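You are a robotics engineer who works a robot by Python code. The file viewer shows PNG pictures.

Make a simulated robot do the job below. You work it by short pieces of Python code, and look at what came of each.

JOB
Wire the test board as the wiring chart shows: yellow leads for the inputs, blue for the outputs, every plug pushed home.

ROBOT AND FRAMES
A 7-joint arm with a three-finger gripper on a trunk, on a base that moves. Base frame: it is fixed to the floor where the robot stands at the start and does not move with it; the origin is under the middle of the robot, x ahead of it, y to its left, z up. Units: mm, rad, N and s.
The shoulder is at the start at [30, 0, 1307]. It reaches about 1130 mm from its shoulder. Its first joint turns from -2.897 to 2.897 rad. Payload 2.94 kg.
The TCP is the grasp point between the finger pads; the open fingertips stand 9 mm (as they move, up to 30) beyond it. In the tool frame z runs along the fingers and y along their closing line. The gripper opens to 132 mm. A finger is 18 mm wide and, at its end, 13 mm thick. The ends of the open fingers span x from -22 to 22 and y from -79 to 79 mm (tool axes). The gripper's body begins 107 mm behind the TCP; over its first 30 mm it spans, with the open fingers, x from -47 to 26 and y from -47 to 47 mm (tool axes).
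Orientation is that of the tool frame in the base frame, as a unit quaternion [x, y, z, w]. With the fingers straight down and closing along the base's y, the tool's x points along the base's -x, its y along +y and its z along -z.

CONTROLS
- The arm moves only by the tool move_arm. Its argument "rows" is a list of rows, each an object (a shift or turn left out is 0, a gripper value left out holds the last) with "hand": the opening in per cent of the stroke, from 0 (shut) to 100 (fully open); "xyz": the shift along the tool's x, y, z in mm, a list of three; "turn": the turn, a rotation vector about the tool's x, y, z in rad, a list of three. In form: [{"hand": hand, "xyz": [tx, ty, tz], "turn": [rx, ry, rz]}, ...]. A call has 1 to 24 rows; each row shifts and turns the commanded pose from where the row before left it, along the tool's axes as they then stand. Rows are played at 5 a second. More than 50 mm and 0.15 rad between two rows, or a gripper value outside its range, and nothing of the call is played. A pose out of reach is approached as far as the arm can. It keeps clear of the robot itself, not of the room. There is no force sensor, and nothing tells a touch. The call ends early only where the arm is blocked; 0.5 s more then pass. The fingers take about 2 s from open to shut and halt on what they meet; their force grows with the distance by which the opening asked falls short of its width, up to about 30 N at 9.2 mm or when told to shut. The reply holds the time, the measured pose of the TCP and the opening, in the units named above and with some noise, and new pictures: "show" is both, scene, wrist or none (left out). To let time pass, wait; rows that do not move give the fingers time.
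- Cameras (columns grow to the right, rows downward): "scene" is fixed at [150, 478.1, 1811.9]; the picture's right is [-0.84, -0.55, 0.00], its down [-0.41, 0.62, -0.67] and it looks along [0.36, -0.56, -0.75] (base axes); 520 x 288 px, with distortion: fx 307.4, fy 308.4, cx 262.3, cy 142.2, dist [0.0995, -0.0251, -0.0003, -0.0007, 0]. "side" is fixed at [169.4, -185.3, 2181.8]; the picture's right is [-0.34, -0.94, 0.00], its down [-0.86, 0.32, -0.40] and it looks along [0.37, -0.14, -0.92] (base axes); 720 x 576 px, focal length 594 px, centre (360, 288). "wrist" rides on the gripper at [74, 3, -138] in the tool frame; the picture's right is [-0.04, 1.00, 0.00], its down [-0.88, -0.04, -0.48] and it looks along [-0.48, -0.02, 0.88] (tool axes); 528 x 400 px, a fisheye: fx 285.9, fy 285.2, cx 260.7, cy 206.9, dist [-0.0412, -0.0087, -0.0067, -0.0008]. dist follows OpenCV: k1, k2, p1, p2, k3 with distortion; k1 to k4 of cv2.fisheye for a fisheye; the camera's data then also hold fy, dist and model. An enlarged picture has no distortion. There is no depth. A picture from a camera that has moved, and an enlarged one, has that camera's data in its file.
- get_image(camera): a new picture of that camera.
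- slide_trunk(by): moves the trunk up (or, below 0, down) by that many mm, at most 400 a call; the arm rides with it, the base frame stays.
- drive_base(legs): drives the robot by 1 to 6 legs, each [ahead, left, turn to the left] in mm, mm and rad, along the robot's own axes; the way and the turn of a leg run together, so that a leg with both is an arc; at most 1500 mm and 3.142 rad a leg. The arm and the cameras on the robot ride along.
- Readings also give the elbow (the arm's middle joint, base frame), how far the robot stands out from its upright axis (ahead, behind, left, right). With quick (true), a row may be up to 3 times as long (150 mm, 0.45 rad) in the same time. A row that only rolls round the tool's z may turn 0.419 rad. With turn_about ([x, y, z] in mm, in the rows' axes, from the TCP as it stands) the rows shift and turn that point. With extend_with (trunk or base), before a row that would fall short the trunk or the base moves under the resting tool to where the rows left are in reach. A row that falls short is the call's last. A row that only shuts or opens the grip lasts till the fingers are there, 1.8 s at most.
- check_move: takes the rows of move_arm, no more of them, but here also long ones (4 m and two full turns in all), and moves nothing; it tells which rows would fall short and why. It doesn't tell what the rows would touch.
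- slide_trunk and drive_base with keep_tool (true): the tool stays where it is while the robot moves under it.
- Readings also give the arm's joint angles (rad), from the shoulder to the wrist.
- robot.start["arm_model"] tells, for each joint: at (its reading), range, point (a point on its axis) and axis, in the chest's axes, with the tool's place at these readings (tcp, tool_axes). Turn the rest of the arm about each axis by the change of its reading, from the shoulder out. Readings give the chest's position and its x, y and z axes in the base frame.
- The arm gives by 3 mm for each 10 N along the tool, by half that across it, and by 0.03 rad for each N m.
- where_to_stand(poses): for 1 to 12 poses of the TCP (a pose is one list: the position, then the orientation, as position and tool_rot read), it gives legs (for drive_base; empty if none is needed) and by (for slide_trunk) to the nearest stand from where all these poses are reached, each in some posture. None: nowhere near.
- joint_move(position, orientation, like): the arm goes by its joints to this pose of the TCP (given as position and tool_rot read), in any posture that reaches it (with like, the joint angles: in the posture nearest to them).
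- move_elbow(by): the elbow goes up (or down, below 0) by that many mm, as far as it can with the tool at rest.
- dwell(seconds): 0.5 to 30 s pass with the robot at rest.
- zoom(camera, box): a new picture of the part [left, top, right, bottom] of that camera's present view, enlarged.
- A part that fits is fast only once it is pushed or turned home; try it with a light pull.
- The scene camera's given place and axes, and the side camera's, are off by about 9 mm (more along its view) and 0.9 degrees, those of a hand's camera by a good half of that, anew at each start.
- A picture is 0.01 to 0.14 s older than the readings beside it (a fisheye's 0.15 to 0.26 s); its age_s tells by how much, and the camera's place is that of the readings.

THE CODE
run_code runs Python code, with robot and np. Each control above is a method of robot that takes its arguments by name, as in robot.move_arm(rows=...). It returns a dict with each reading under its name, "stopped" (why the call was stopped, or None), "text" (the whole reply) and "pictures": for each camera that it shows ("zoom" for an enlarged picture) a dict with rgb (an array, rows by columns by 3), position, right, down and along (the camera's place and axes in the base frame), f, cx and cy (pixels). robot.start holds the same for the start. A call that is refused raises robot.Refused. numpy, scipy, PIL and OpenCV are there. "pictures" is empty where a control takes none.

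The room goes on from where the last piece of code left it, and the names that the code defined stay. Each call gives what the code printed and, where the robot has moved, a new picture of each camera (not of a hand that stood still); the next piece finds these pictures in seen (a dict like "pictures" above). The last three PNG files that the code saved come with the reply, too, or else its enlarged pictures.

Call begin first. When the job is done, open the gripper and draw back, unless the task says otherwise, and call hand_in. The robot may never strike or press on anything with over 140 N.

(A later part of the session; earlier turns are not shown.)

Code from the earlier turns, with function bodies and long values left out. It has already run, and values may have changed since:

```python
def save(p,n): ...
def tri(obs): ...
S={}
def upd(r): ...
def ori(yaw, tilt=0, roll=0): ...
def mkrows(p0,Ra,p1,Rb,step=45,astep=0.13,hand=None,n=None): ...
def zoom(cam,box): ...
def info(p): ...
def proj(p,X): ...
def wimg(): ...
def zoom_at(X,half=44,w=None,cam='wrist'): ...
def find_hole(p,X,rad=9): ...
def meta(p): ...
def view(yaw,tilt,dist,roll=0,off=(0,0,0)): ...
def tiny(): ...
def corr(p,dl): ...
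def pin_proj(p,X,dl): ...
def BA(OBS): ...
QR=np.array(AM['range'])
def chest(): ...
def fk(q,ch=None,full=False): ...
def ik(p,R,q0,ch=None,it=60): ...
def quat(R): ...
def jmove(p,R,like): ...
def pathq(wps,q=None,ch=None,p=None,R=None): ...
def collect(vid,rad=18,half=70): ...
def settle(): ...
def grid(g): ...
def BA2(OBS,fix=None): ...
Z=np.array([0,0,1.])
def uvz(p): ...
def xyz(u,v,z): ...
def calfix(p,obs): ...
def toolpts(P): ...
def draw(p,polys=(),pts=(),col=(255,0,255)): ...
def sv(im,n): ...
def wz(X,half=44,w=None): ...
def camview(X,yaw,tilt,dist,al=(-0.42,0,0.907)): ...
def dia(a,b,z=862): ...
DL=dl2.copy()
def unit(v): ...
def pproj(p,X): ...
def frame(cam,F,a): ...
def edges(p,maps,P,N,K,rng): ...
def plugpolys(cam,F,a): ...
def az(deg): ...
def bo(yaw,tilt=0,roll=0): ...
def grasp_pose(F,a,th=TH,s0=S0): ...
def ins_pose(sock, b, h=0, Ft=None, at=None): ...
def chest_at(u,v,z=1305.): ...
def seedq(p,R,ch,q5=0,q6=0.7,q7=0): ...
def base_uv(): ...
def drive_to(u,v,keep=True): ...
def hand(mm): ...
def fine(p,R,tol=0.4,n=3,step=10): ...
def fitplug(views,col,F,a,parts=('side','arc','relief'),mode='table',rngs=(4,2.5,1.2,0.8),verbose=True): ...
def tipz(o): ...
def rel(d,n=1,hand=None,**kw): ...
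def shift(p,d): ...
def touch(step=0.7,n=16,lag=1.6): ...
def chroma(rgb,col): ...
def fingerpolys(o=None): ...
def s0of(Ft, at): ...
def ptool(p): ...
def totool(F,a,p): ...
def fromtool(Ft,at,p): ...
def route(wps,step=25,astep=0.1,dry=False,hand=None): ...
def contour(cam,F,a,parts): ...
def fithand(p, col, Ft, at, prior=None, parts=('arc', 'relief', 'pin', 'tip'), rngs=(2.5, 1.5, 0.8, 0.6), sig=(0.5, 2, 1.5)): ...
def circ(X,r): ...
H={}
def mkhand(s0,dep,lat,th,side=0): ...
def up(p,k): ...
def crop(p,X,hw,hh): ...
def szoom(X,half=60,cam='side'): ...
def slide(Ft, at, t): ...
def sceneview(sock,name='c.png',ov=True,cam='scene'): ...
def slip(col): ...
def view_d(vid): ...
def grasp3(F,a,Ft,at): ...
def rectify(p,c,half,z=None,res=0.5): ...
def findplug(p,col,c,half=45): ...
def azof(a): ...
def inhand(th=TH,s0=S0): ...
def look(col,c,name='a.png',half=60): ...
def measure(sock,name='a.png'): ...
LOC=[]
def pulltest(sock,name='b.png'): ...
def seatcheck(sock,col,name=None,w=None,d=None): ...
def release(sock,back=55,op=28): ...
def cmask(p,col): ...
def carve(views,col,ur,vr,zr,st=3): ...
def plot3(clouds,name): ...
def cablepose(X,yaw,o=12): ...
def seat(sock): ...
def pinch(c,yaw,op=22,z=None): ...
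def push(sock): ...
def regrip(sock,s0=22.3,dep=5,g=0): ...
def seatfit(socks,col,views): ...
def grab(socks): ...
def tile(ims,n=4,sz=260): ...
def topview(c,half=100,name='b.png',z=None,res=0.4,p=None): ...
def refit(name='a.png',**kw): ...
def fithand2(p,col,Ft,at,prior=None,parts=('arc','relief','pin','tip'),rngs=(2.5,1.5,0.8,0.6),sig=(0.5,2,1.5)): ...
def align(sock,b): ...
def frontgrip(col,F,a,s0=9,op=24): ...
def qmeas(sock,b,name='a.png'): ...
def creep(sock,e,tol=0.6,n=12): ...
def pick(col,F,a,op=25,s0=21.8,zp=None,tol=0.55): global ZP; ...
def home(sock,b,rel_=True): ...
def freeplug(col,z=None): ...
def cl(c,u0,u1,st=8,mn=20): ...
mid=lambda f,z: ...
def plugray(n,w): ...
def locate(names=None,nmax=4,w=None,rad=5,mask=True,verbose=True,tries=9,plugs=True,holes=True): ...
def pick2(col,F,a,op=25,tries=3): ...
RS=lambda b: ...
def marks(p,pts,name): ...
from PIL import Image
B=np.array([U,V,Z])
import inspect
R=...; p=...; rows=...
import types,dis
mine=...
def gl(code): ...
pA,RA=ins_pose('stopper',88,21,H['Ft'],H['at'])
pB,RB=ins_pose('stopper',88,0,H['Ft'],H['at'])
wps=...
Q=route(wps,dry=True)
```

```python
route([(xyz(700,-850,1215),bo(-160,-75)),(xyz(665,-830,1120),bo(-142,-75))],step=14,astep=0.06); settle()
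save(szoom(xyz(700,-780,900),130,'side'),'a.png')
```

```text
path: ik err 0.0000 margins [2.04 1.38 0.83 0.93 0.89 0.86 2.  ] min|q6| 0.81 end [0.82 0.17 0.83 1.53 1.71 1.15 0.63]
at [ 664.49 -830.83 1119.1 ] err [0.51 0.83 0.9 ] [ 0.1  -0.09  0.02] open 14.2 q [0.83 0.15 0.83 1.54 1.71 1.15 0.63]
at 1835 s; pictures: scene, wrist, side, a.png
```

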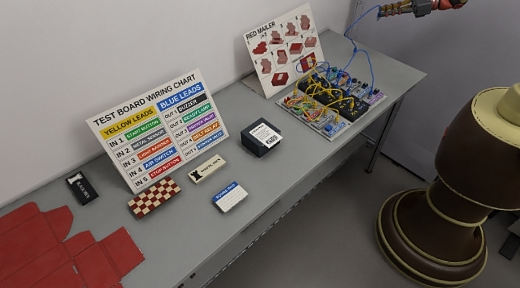

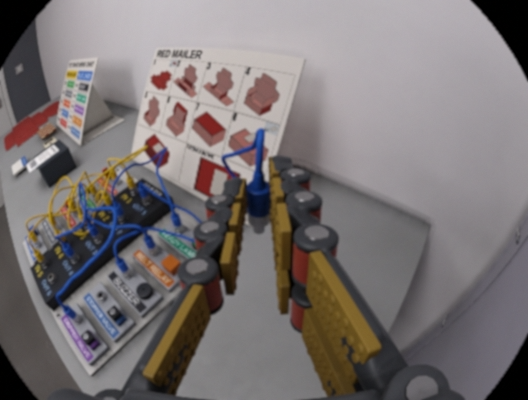

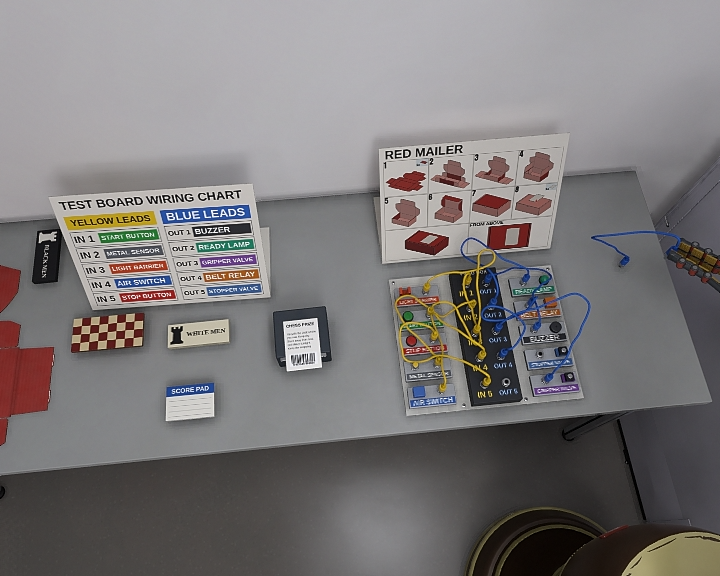

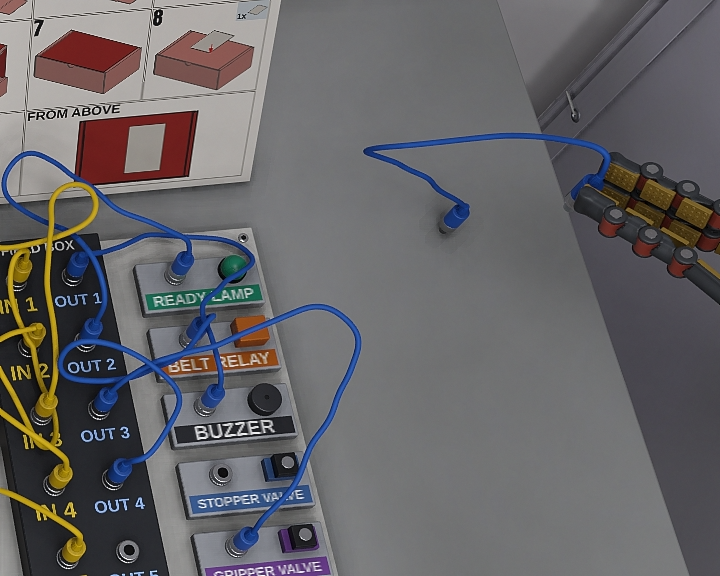

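```python
wps=[(xyz(620,-825,1030),bo(-140,-75)),(xyz(590,-820,965),bo(-138,-75))]
Q=route(wps,dry=True)
if Q[:,7].max()<1e-3: route(wps,step=12,astep=0.06); settle()
save(szoom(xyz(700,-780,900),130,'side'),'a.png')
```

```text
path: ik err 0.0000 margins [1.96 1.66 0.66 1.03 1.14 0.75 2.44] min|q6| 1.17 end [0.9  0.35 1.   1.49 1.69 1.26 0.32]
path: ik err 0.0000 margins [1.96 1.66 0.66 1.03 1.14 0.75 2.44] min|q6| 1.17 end [0.9  0.35 1.   1.49 1.69 1.26 0.32]
at [ 589.4  -818.14  965.1 ] err [ 0.6  -1.86 -0.1 ] [-0.22  0.05 -0.03] open 14.2 q [0.9  0.35 0.99 1.5  1.7  1.26 0.31]
at 1839 s; pictures: scene, wrist, side, a.png
```

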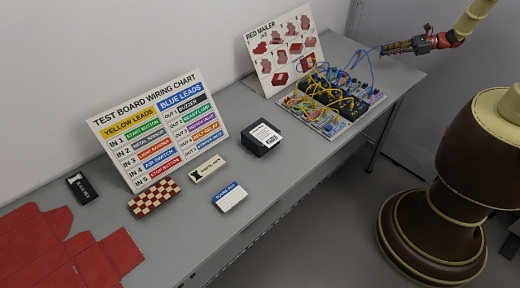

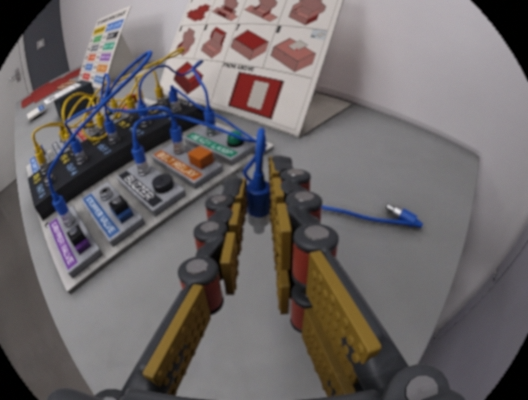

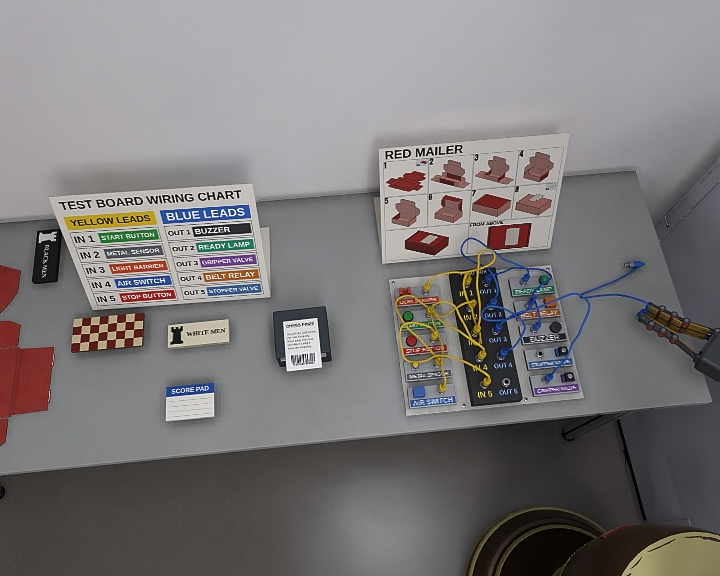

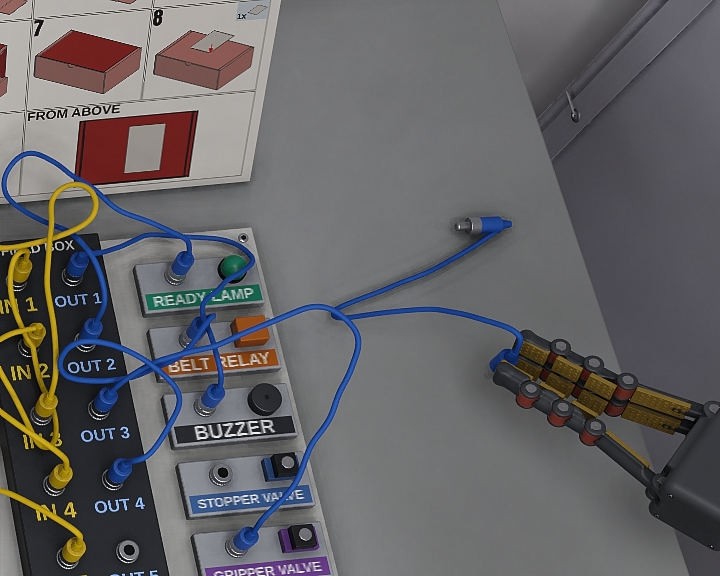

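```python
wps=[(xyz(570,-820,1080),bo(-140,-75)),(xyz(540,-820,1130),bo(-142,-75))]
Q=route(wps,dry=True)
if Q[:,7].max()<1e-3: route(wps,step=12,astep=0.06); settle()
save(szoom(xyz(680,-800,900),130,'side'),'a.png')
```

```text
path: ik err 0.0001 margins [1.9  1.4  0.68 0.75 1.17 0.75 2.48] min|q6| 1.24 end [ 0.96 -0.07  0.89  1.82  1.64  1.24  0.52]
path: ik err 0.0001 margins [1.9  1.4  0.68 0.75 1.17 0.75 2.48] min|q6| 1.24 end [ 0.96 -0.07  0.89  1.82  1.64  1.24  0.52]
at [ 541.21 -819.69 1130.2 ] err [-1.21 -0.31 -0.2 ] [ 0.18 -0.   -0.49] open 14.2 q [ 0.96 -0.06  0.88  1.82  1.63  1.24  0.52]
at 1843 s; pictures: scene, wrist, side, a.png
```

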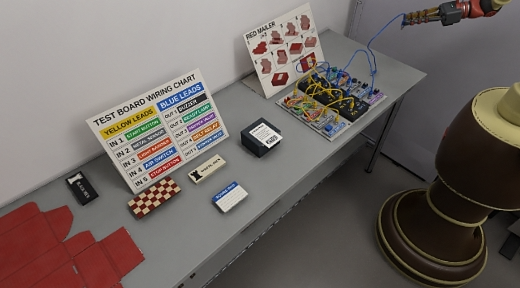

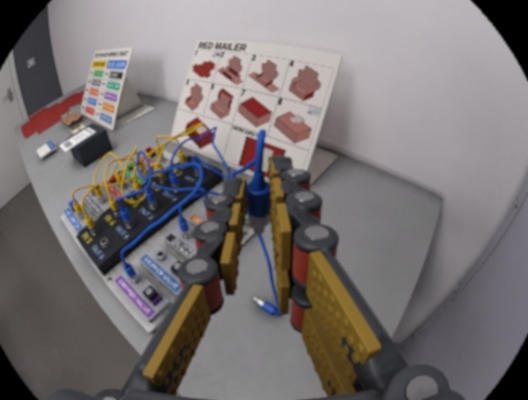

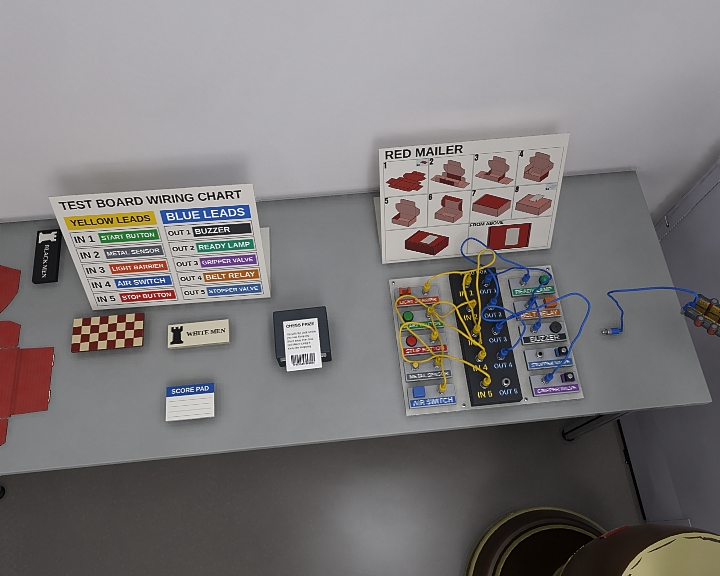

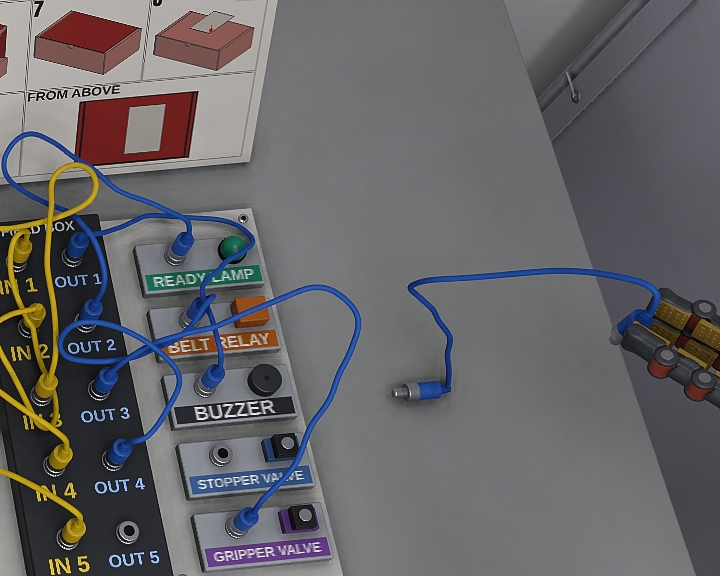

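```python
wps=[(xyz(545,-830,1200),bo(-145,-75)),(xyz(560,-840,1270),bo(-148,-75)),(xyz(700,-890,1270),bo(-155,-75))]
Q=route(wps,dry=True)
if Q[:,7].max()<1e-3: route(wps,step=12,astep=0.06); settle(); upd(robot.dwell(seconds=2))
save(szoom(xyz(720,-830,950),110,'side'),'a.png'); save(szoom(xyz(740,-860,1000),70,'scene'),'b.png')
```

```text
path: ik err 0.0000 margins [1.9  1.24 0.83 0.69 1.13 0.79 2.08] min|q6| 0.96 end [0.84 0.04 0.64 1.57 1.73 0.96 0.92]
path: ik err 0.0000 margins [1.9  1.24 0.83 0.69 1.13 0.79 2.08] min|q6| 0.96 end [0.84 0.04 0.64 1.57 1.73 0.96 0.92]
at [ 700.01 -891.37 1269.1 ] err [-0.01  1.37  0.9 ] [-0.26  0.05  0.79] open 14.2 q [0.84 0.03 0.63 1.59 1.74 0.96 0.91]
at 1855 s; pictures: scene, wrist, side, a.png, b.png
```

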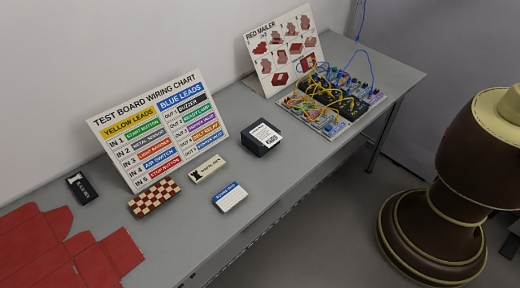

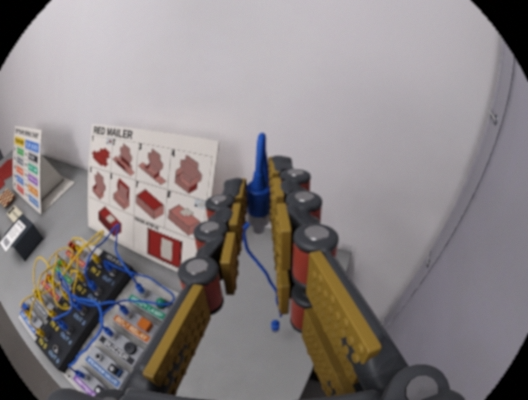

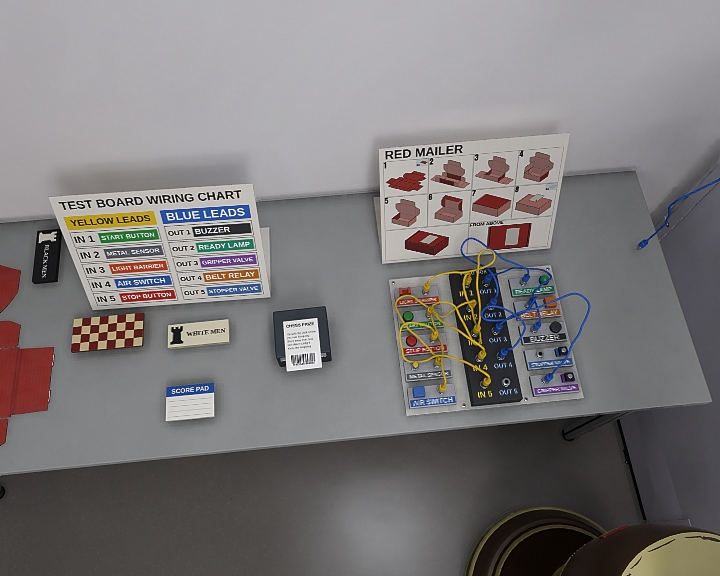

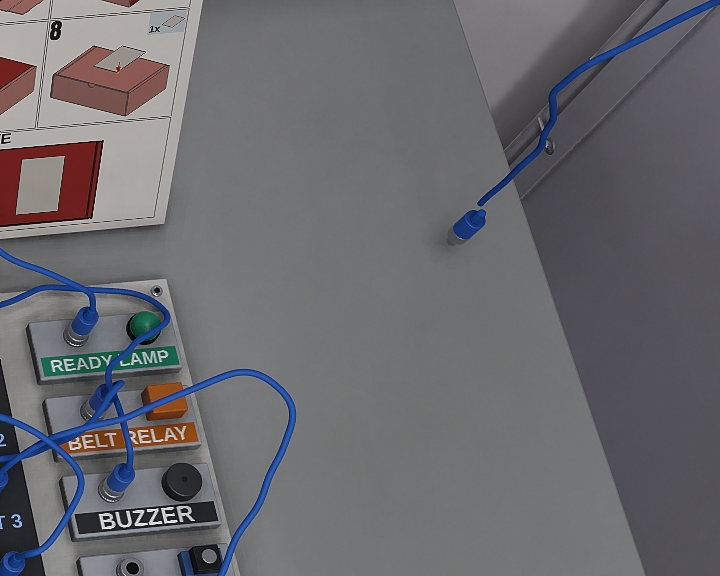

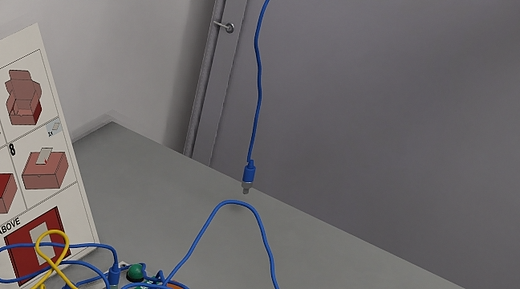

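```python
sA=szoom(xyz(720,-830,950),110,'side'); sB=szoom(xyz(740,-860,1000),70,'scene')
Xf,res_=tri([(sA,(467,226)),(sB,(249,174))]); print(uvz(Xf),res_)
save(szoom(Xf,30,'side'),'a.png'); save(szoom(Xf,22,'scene'),'b.png'); save(wz(Xf,30),'c.png')
```

```text
[ 761.79 -867.4   923.52] [17.20772155120184, 17.207721551201963]
at 1860 s; pictures: a.png, b.png, c.png
```

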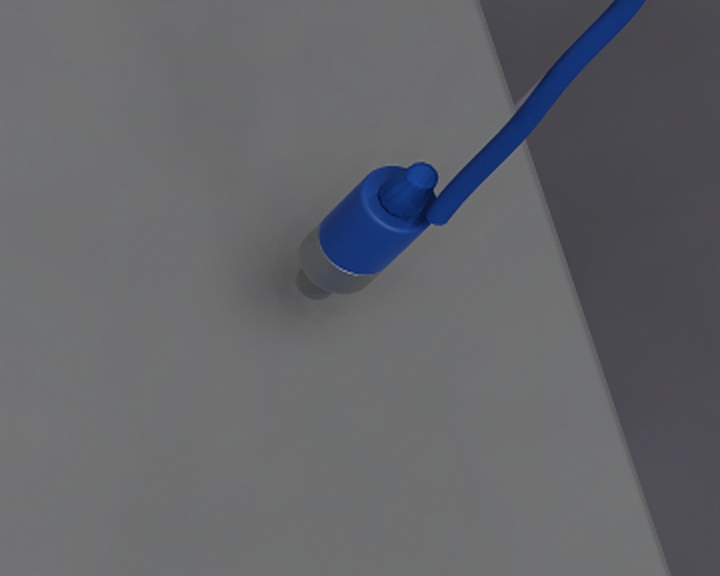

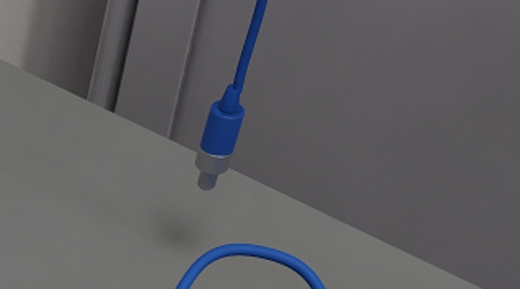

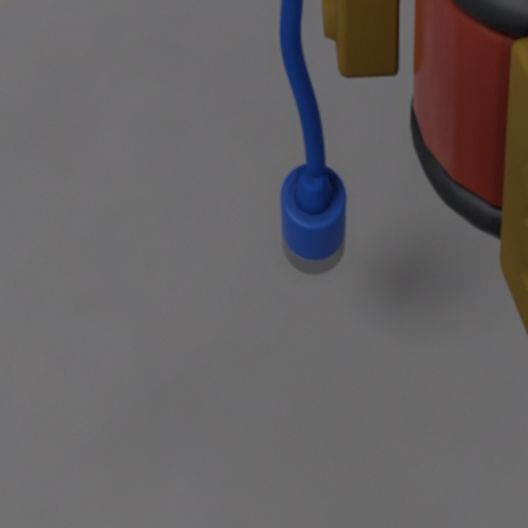

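```python
upd(robot.dwell(seconds=6))
wps=[(xyz(700,-890,1214),bo(-155,-75))]
route(wps,step=8); upd(robot.dwell(seconds=1))
wps=[(xyz(680,-850,1200),bo(-152,-75)),(xyz(650,-800,1165),bo(-148,-75))]
route(wps,step=8,astep=0.05); settle()
save(szoom(xyz(720,-800,900),110,'side'),'a.png'); save(szoom(xyz(740,-820,950),70,'scene'),'b.png')
```

```text
path: ik err 0.0000 margins [2.03 1.55 0.96 0.99 1.06 1.02 2.21] min|q6| 0.98 end [0.84 0.09 0.7  1.57 1.8  0.98 0.79]
at [ 699.83 -889.45 1214.5 ] err [ 0.17 -0.55 -0.5 ] [-0.14  0.13 -0.13] open 14.2 q [0.84 0.08 0.7  1.58 1.8  0.99 0.79]
path: ik err 0.0000 margins [2.06 1.47 0.86 0.86 1.01 0.95 2.27] min|q6| 1.01 end [0.76 0.   0.8  1.71 1.85 1.05 0.62]
at [ 649.45 -799.45 1166.7 ] err [ 0.55 -0.55 -1.7 ] [ 0.25 -0.34 -0.01] open 14.2 q [ 0.77 -0.    0.8   1.72  1.84  1.05  0.63]
at 1874 s; pictures: scene, wrist, side, a.png, b.png
```

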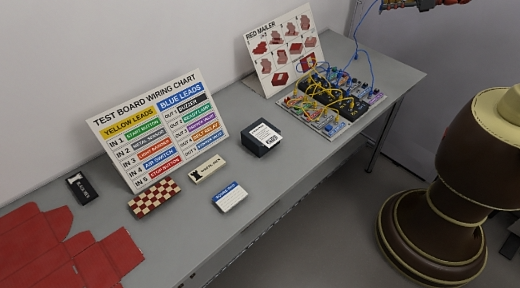

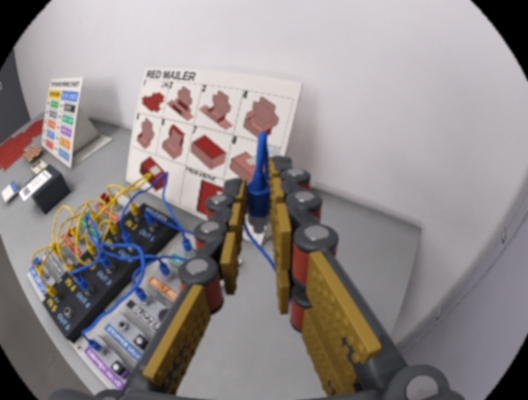

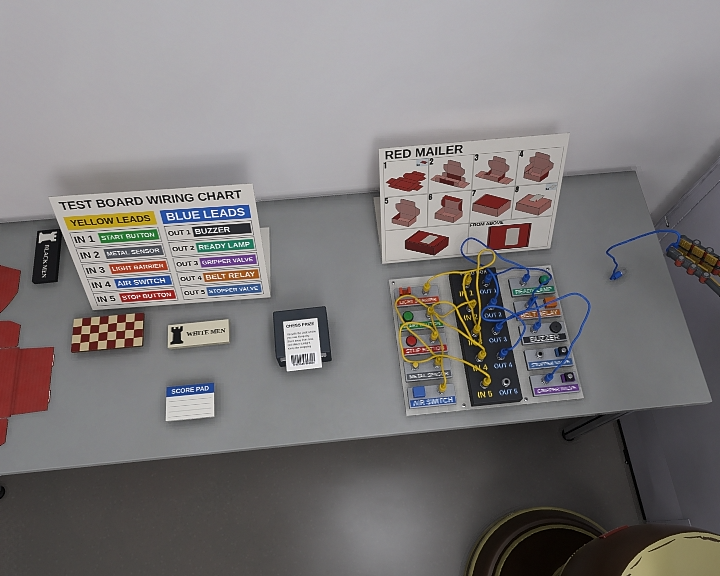

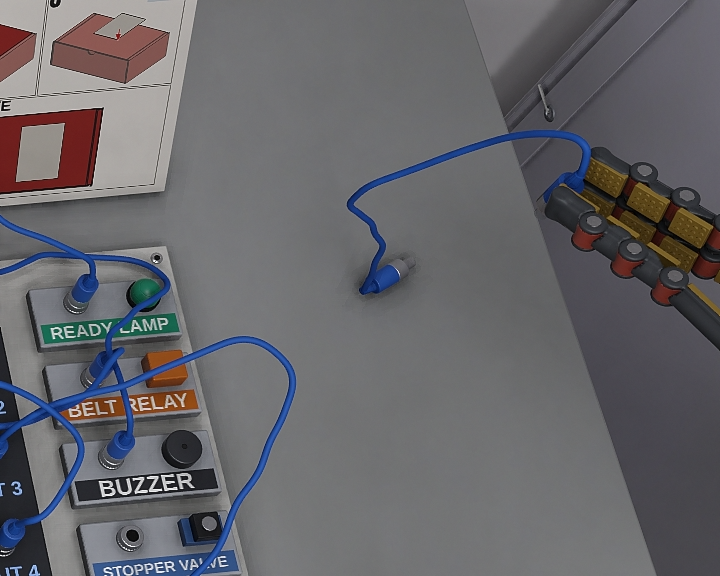

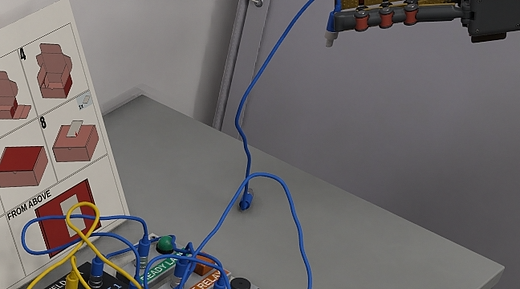

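```python
wps=[(xyz(590,-790,1100),bo(-142,-75)),(xyz(550,-790,1020),bo(-138,-75)),(xyz(545,-790,960),bo(-135,-75))]
Q=route(wps,dry=True)
if Q[:,7].max()<1e-3: route(wps,step=10,astep=0.05); settle()
save(szoom(xyz(660,-740,900),110,'side'),'a.png'); save(szoom(xyz(620,-700,950),60,'scene'),'b.png')
```

```text
path: ik err 0.0000 margins [1.95 1.49 0.64 0.82 1.05 0.72 2.45] min|q6| 1.12 end [0.91 0.31 1.02 1.58 1.66 1.28 0.23]
path: ik err 0.0000 margins [1.95 1.49 0.64 0.82 1.05 0.72 2.45] min|q6| 1.12 end [0.91 0.31 1.02 1.58 1.66 1.28 0.23]
at [ 543.78 -791.09  959.1 ] err [1.22 1.09 0.9 ] [-0.11 -0.01  0.5 ] open 14.2 q [0.91 0.29 1.02 1.61 1.66 1.28 0.23]
at 1881 s; pictures: scene, wrist, side, a.png, b.png
```

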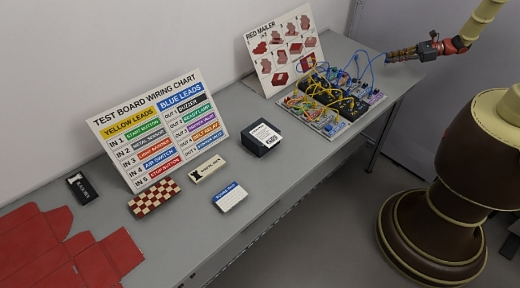

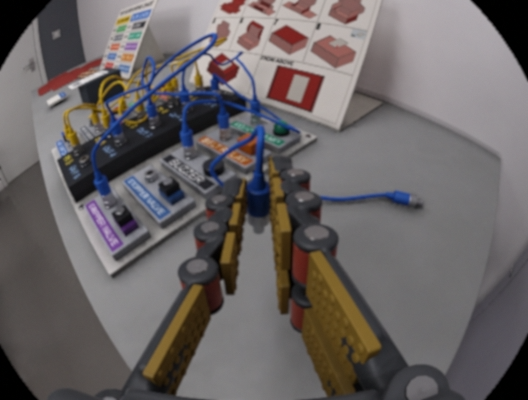

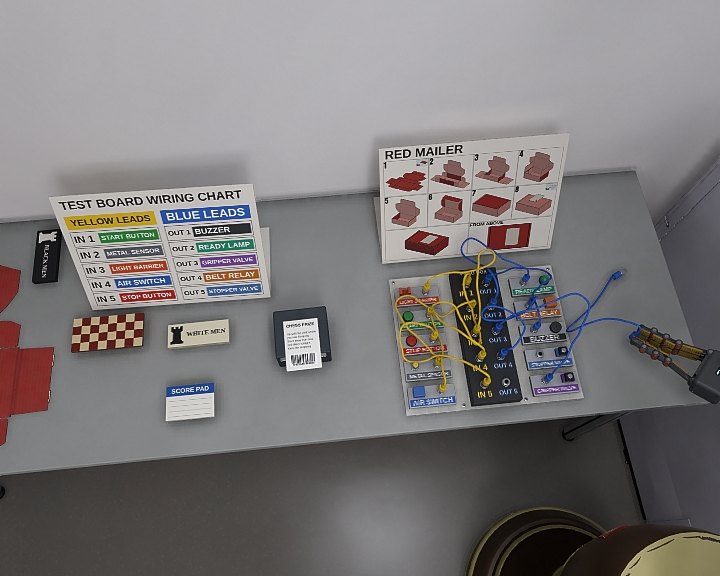

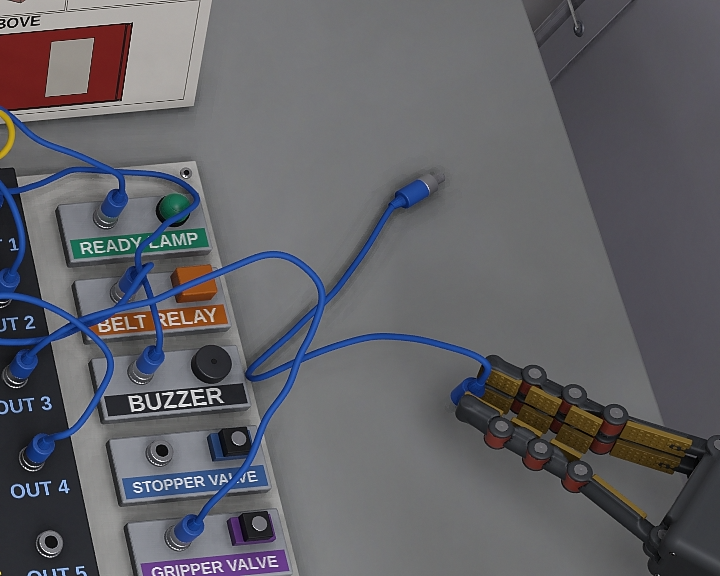

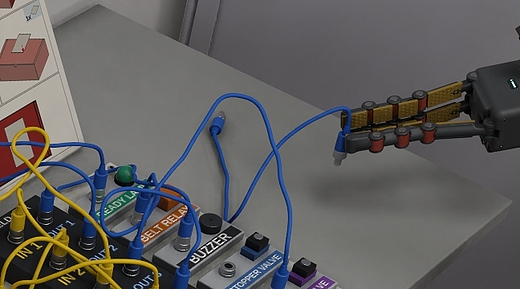

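```python
wps=[(xyz(555,-755,945),bo(-95,-75))]
Q=route(wps,dry=True)
print([uvz(x).round(0) for x in fk(Q[-1,:7],None,True)[2][[3,5,6]]])
if Q[:,7].max()<1e-3: route(wps,step=10,astep=0.05); settle()
sA=szoom(xyz(600,-660,920),90,'side'); save(sA,'a.png'); sB=szoom(xyz(590,-660,960),50,'scene'); save(sB,'b.png')
w_=corr(wimg(),DL); sC=wz(xyz(563,-610,950),150,w_); save(sC,'c.png')
```

```text
path: ik err 0.0000 margins [1.95 1.42 0.66 1.01 1.29 0.47 2.56] min|q6| 1.30 end [0.79 0.64 0.8  1.21 1.07 1.53 0.44]
[array([ 331., -898., 1359.]), array([  532., -1013.,  1014.]), array([ 538., -946.,  996.])]
path: ik err 0.0000 margins [1.95 1.42 0.66 1.01 1.29 0.47 2.56] min|q6| 1.30 end [0.79 0.64 0.8  1.21 1.07 1.53 0.44]
at [ 557.32 -754.45  945.1 ] err [-2.32 -0.55 -0.1 ] [0.1  0.02 0.03] open 14.2 q [0.8  0.63 0.8  1.22 1.07 1.53 0.44]
at 1884 s; pictures: scene, wrist, side, a.png, b.png, c.png
```

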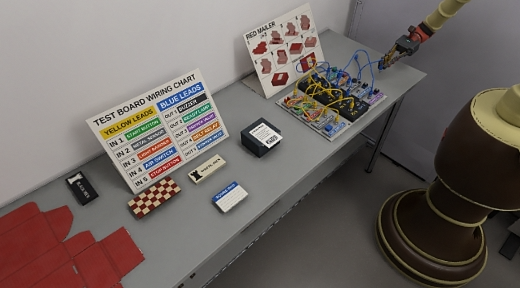

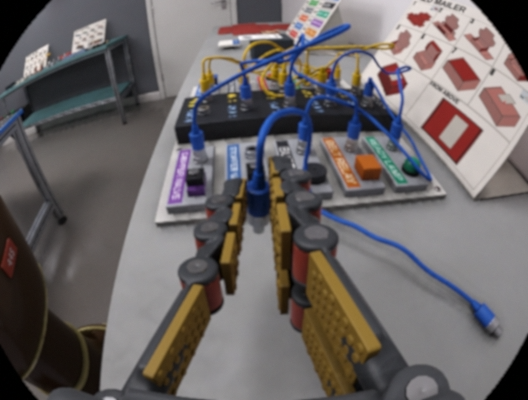

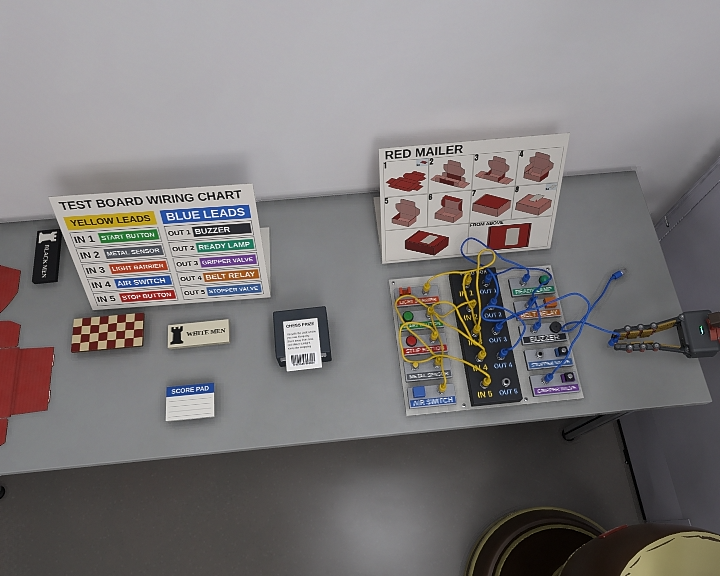

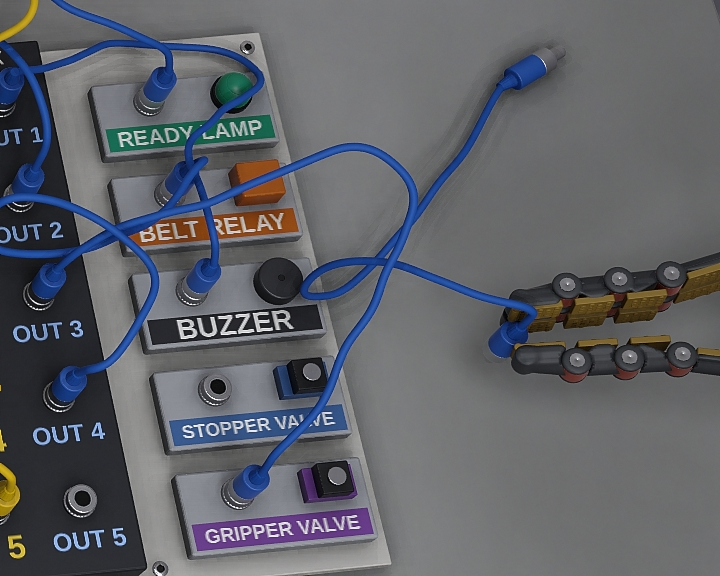

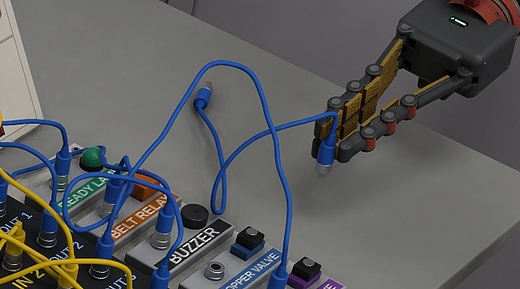

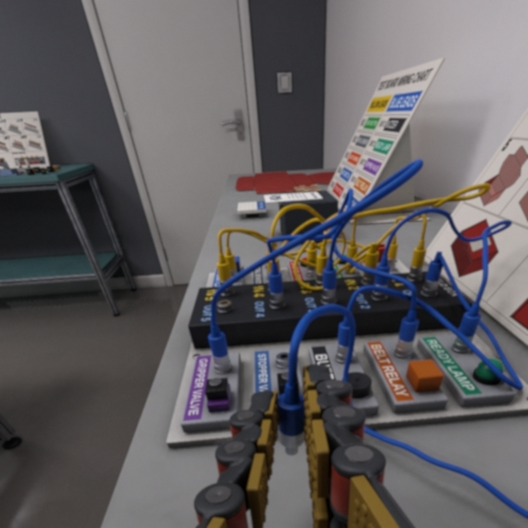

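```python
def dens(P,n=30):
    P=np.array(P,float); return np.concatenate([np.linspace(P[i],P[i+1],n) for i in range(len(P)-1)])
def match(pa,A,pb,Bp):
    Bp=dens(Bp,12)
    for a0 in A:
        best=min((tri([(pa,a0),(pb,b0)])+(b0,) for b0 in Bp),key=lambda t:t[1][0])
        print(a0,best[2].round(0),uvz(best[0]).round(0),'res %.1f'%best[1][0])
d_=locate(w=w_,verbose=False); print(uvz(d_),LOC); sC2=shift(sC,d_)
match(sA,[(265,465),(300,428),(330,385),(345,345),(378,298),(395,250),(412,195),(390,160)],sC2,[(214,328),(213,305),(228,282),(262,260),(300,240),(335,222),(365,205),(400,183),(420,165)])
```

```text
[-1.   -0.91  0.25] ['stopper', 'out5', 'belt', 'gripper', 0.29]
(265, 465) [213. 313.] [ 505. -583.  927.] res 0.1
(300, 428) [221. 292.] [ 517. -598.  950.] res 0.4
(330, 385) [240. 274.] [ 535. -612.  967.] res 0.1
(345, 345) [262. 260.] [ 552. -621.  978.] res 0.5
(378, 298) [293. 244.] [ 572. -639.  992.] res 0.4
(395, 250) [332. 224.] [ 593. -649. 1003.] res 0.4
(412, 195) [384. 193.] [ 618. -659. 1018.] res 0.0
(390, 160) [415. 170.] [ 636. -649. 1025.] res 0.2
at 1884 s; pictures: 4115_zoom.png, 4116_zoom.png, 4117_zoom.png
```

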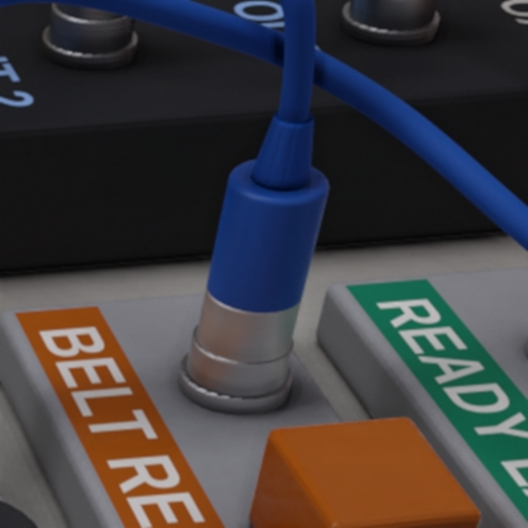

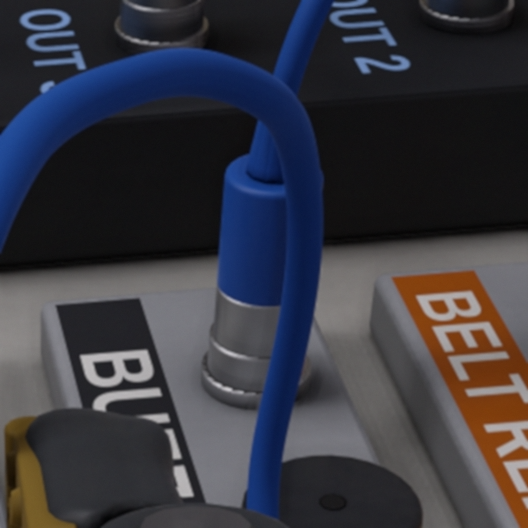

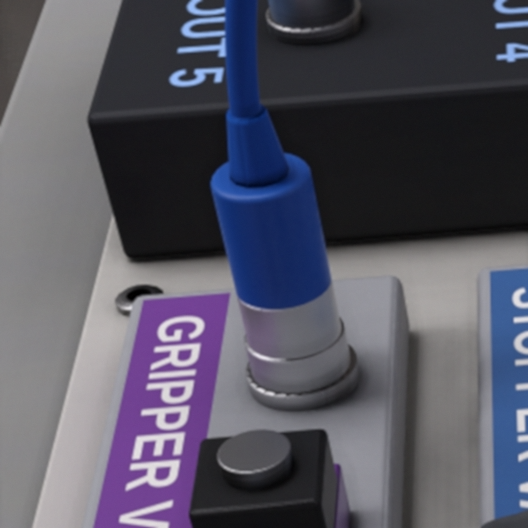

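```python
route([(xyz(558,-680,942),bo(-92,-75))],step=8,astep=0.05); settle()
sA=szoom(xyz(600,-660,920),90,'side'); save(sA,'a.png'); sB=szoom(xyz(590,-660,960),50,'scene'); save(sB,'b.png')
p=wimg(); Image.fromarray(p['rgb']).resize((1056,800),Image.LANCZOS).save('w.png')
```

```text
path: ik err 0.0000 margins [2.13 1.44 0.84 1.2  1.72 0.5  2.57] min|q6| 1.49 end [0.67 0.61 0.82 1.25 1.14 1.49 0.43]
at [ 557.86 -681.09  941.6 ] err [0.14 1.09 0.4 ] [ 0.05 -0.25 -0.38] open 14.2 q [0.67 0.61 0.82 1.26 1.13 1.49 0.42]
at 1887 s; pictures: scene, wrist, side, a.png, b.png, w.png
```

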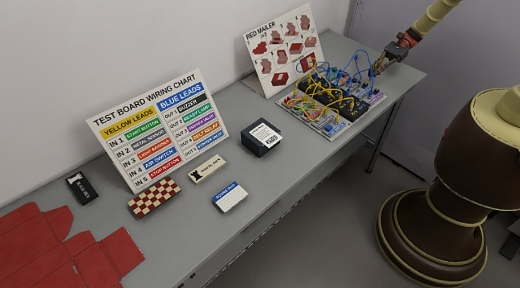

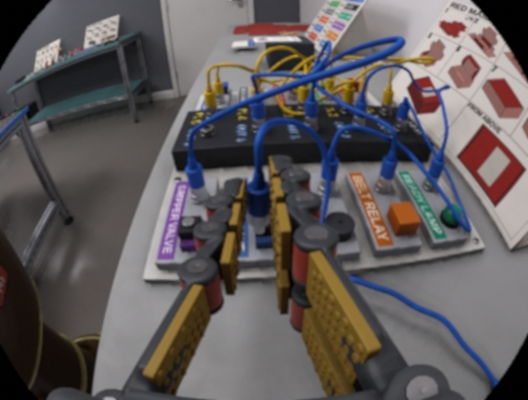

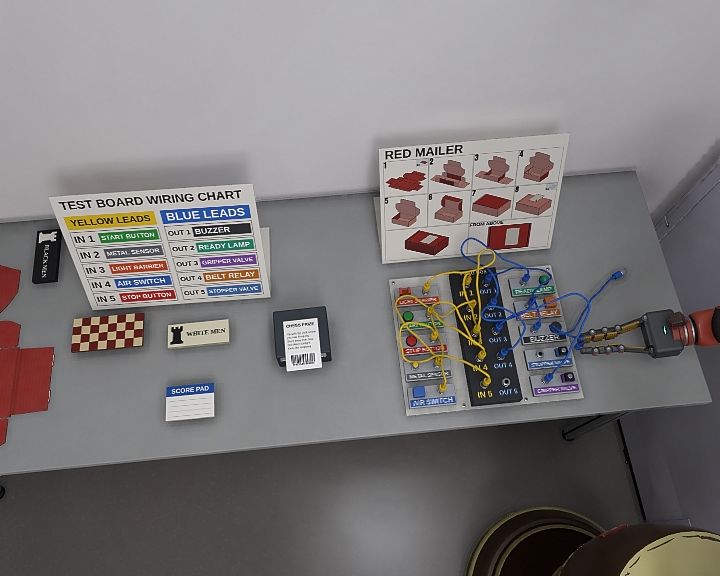

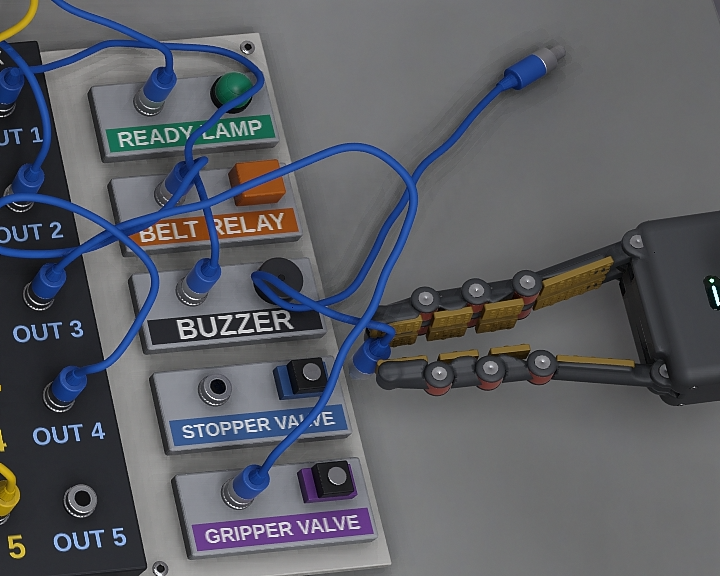

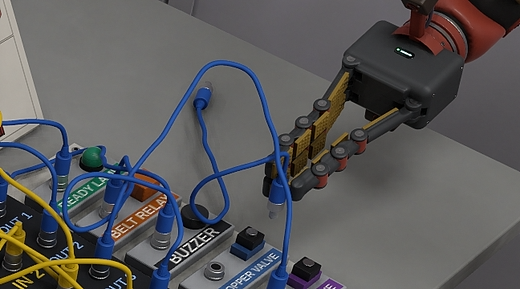

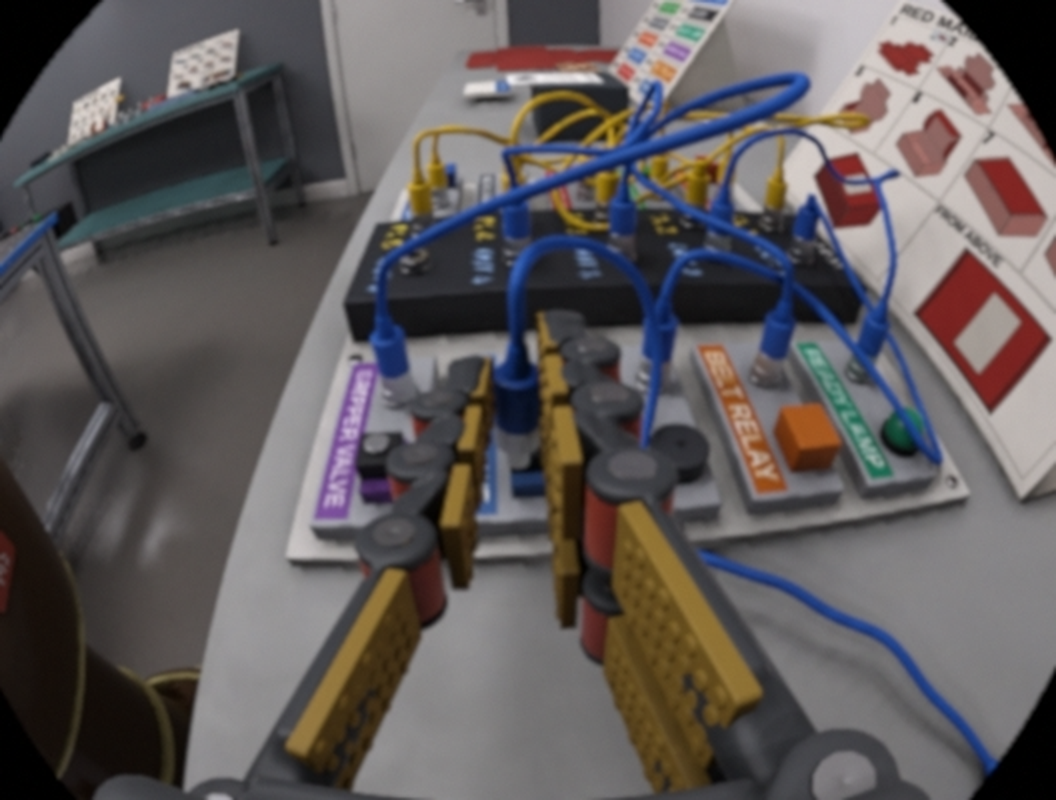

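```python
pA,RA=ins_pose('stopper',88,21,H['Ft'],H['at'])
route([(pA+Z*8-az(88)*8,RA),(pA,RA)],step=7,astep=0.05); settle()
refit('c.png')
e=measure('stopper'); print(e)
sA=szoom(xyz(600,-660,920),90,'side'); save(sA,'b.png')
```

```text
path: ik err 0.0000 margins [2.24 1.46 0.8  1.24 1.6  0.54 2.61] min|q6| 1.43 end [0.55 0.59 0.86 1.29 1.26 1.43 0.35]
at [ 562.58 -609.55  928.3 ] err [-1.93 -0.36  1.67] [-0.14 -0.12  0.31] open 14.2 q [0.55 0.59 0.85 1.3  1.26 1.43 0.35]
hand: s0,depth,lat [21.93  3.5  -0.27] theta 14.2 side -2.6 score 0.65 open 14.2
  tip-socket [1.35 0.42 9.78] axis [-0.   -0.01 -1.  ] corr [-0.37 -0.21 -1.06] ['stopper', 'out5', 'belt', 'gripper', 0.13] slip 0.04 open 14.2
[1.41 0.07 9.78]
at 1891 s; pictures: scene, wrist, side, c.png, a.png, b.png
```

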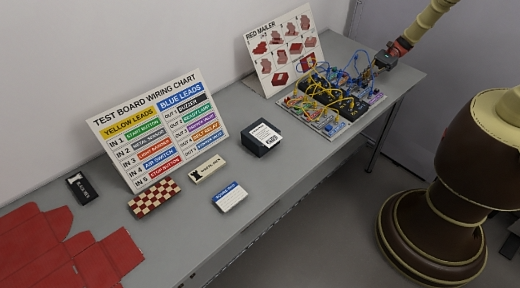

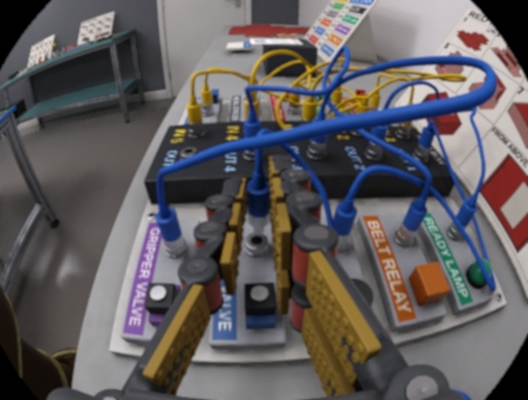

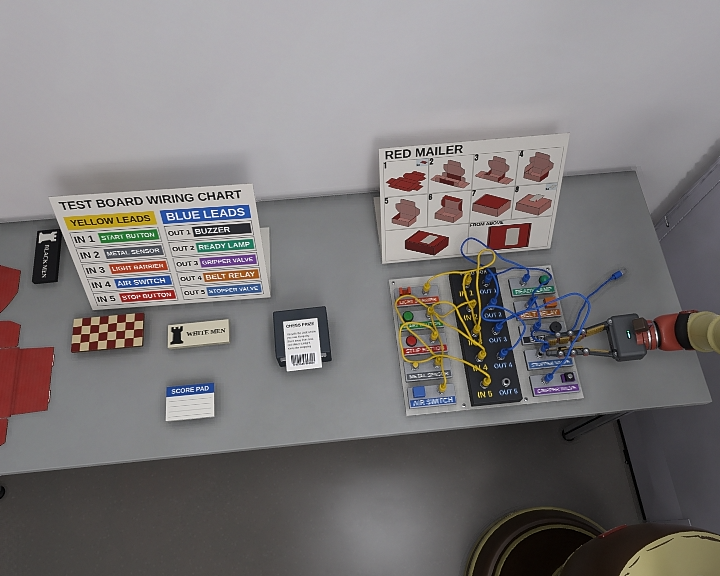

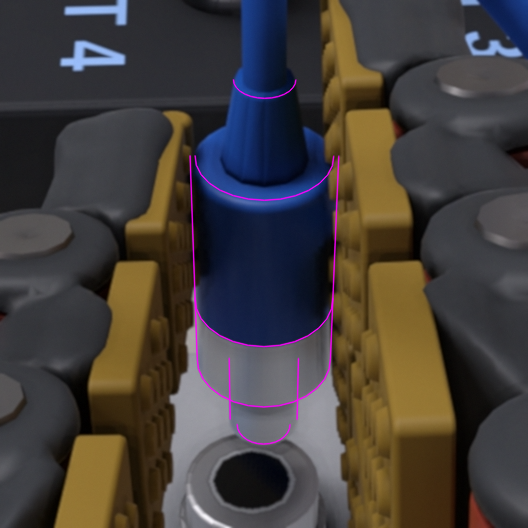

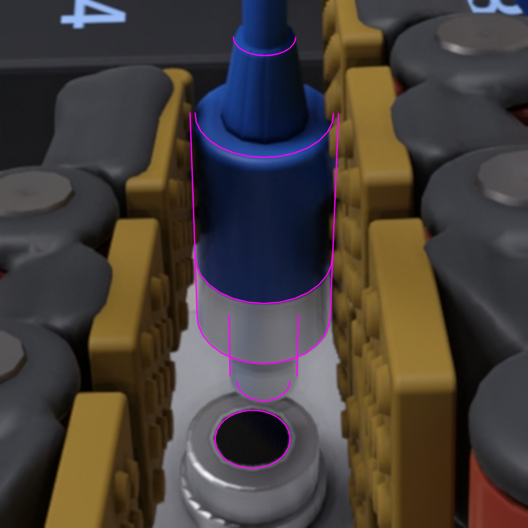

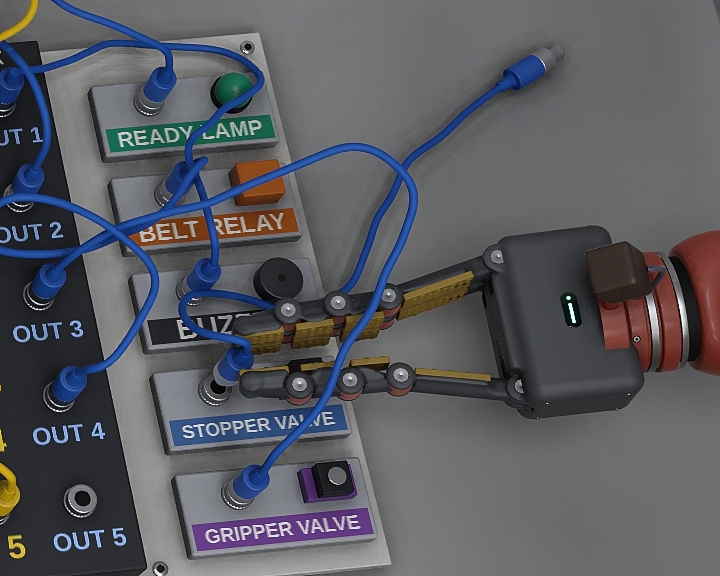

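```python
e=creep('stopper',e); print(e,H['ok'])
```

```text
tip-socket [-0.75 -0.36  3.63] axis [-0.   -0.01 -1.  ] corr [-1.35 -0.17 -0.  ] ['gripper', 'belt', 'out3', 'buzzer', 0.21] slip 0.00 open 14.2
  tip-socket [ 0.02 -0.32  0.24] axis [-0.01 -0.01 -1.  ] corr [-0.52 -1.45 -0.35] ['gripper', 'belt', 'out3', 'buzzer', 0.24] slip 0.06 open 14.2
centred
[-0.06 -0.32  0.24] True
at 1893 s; pictures: scene, wrist, side, a.png
```

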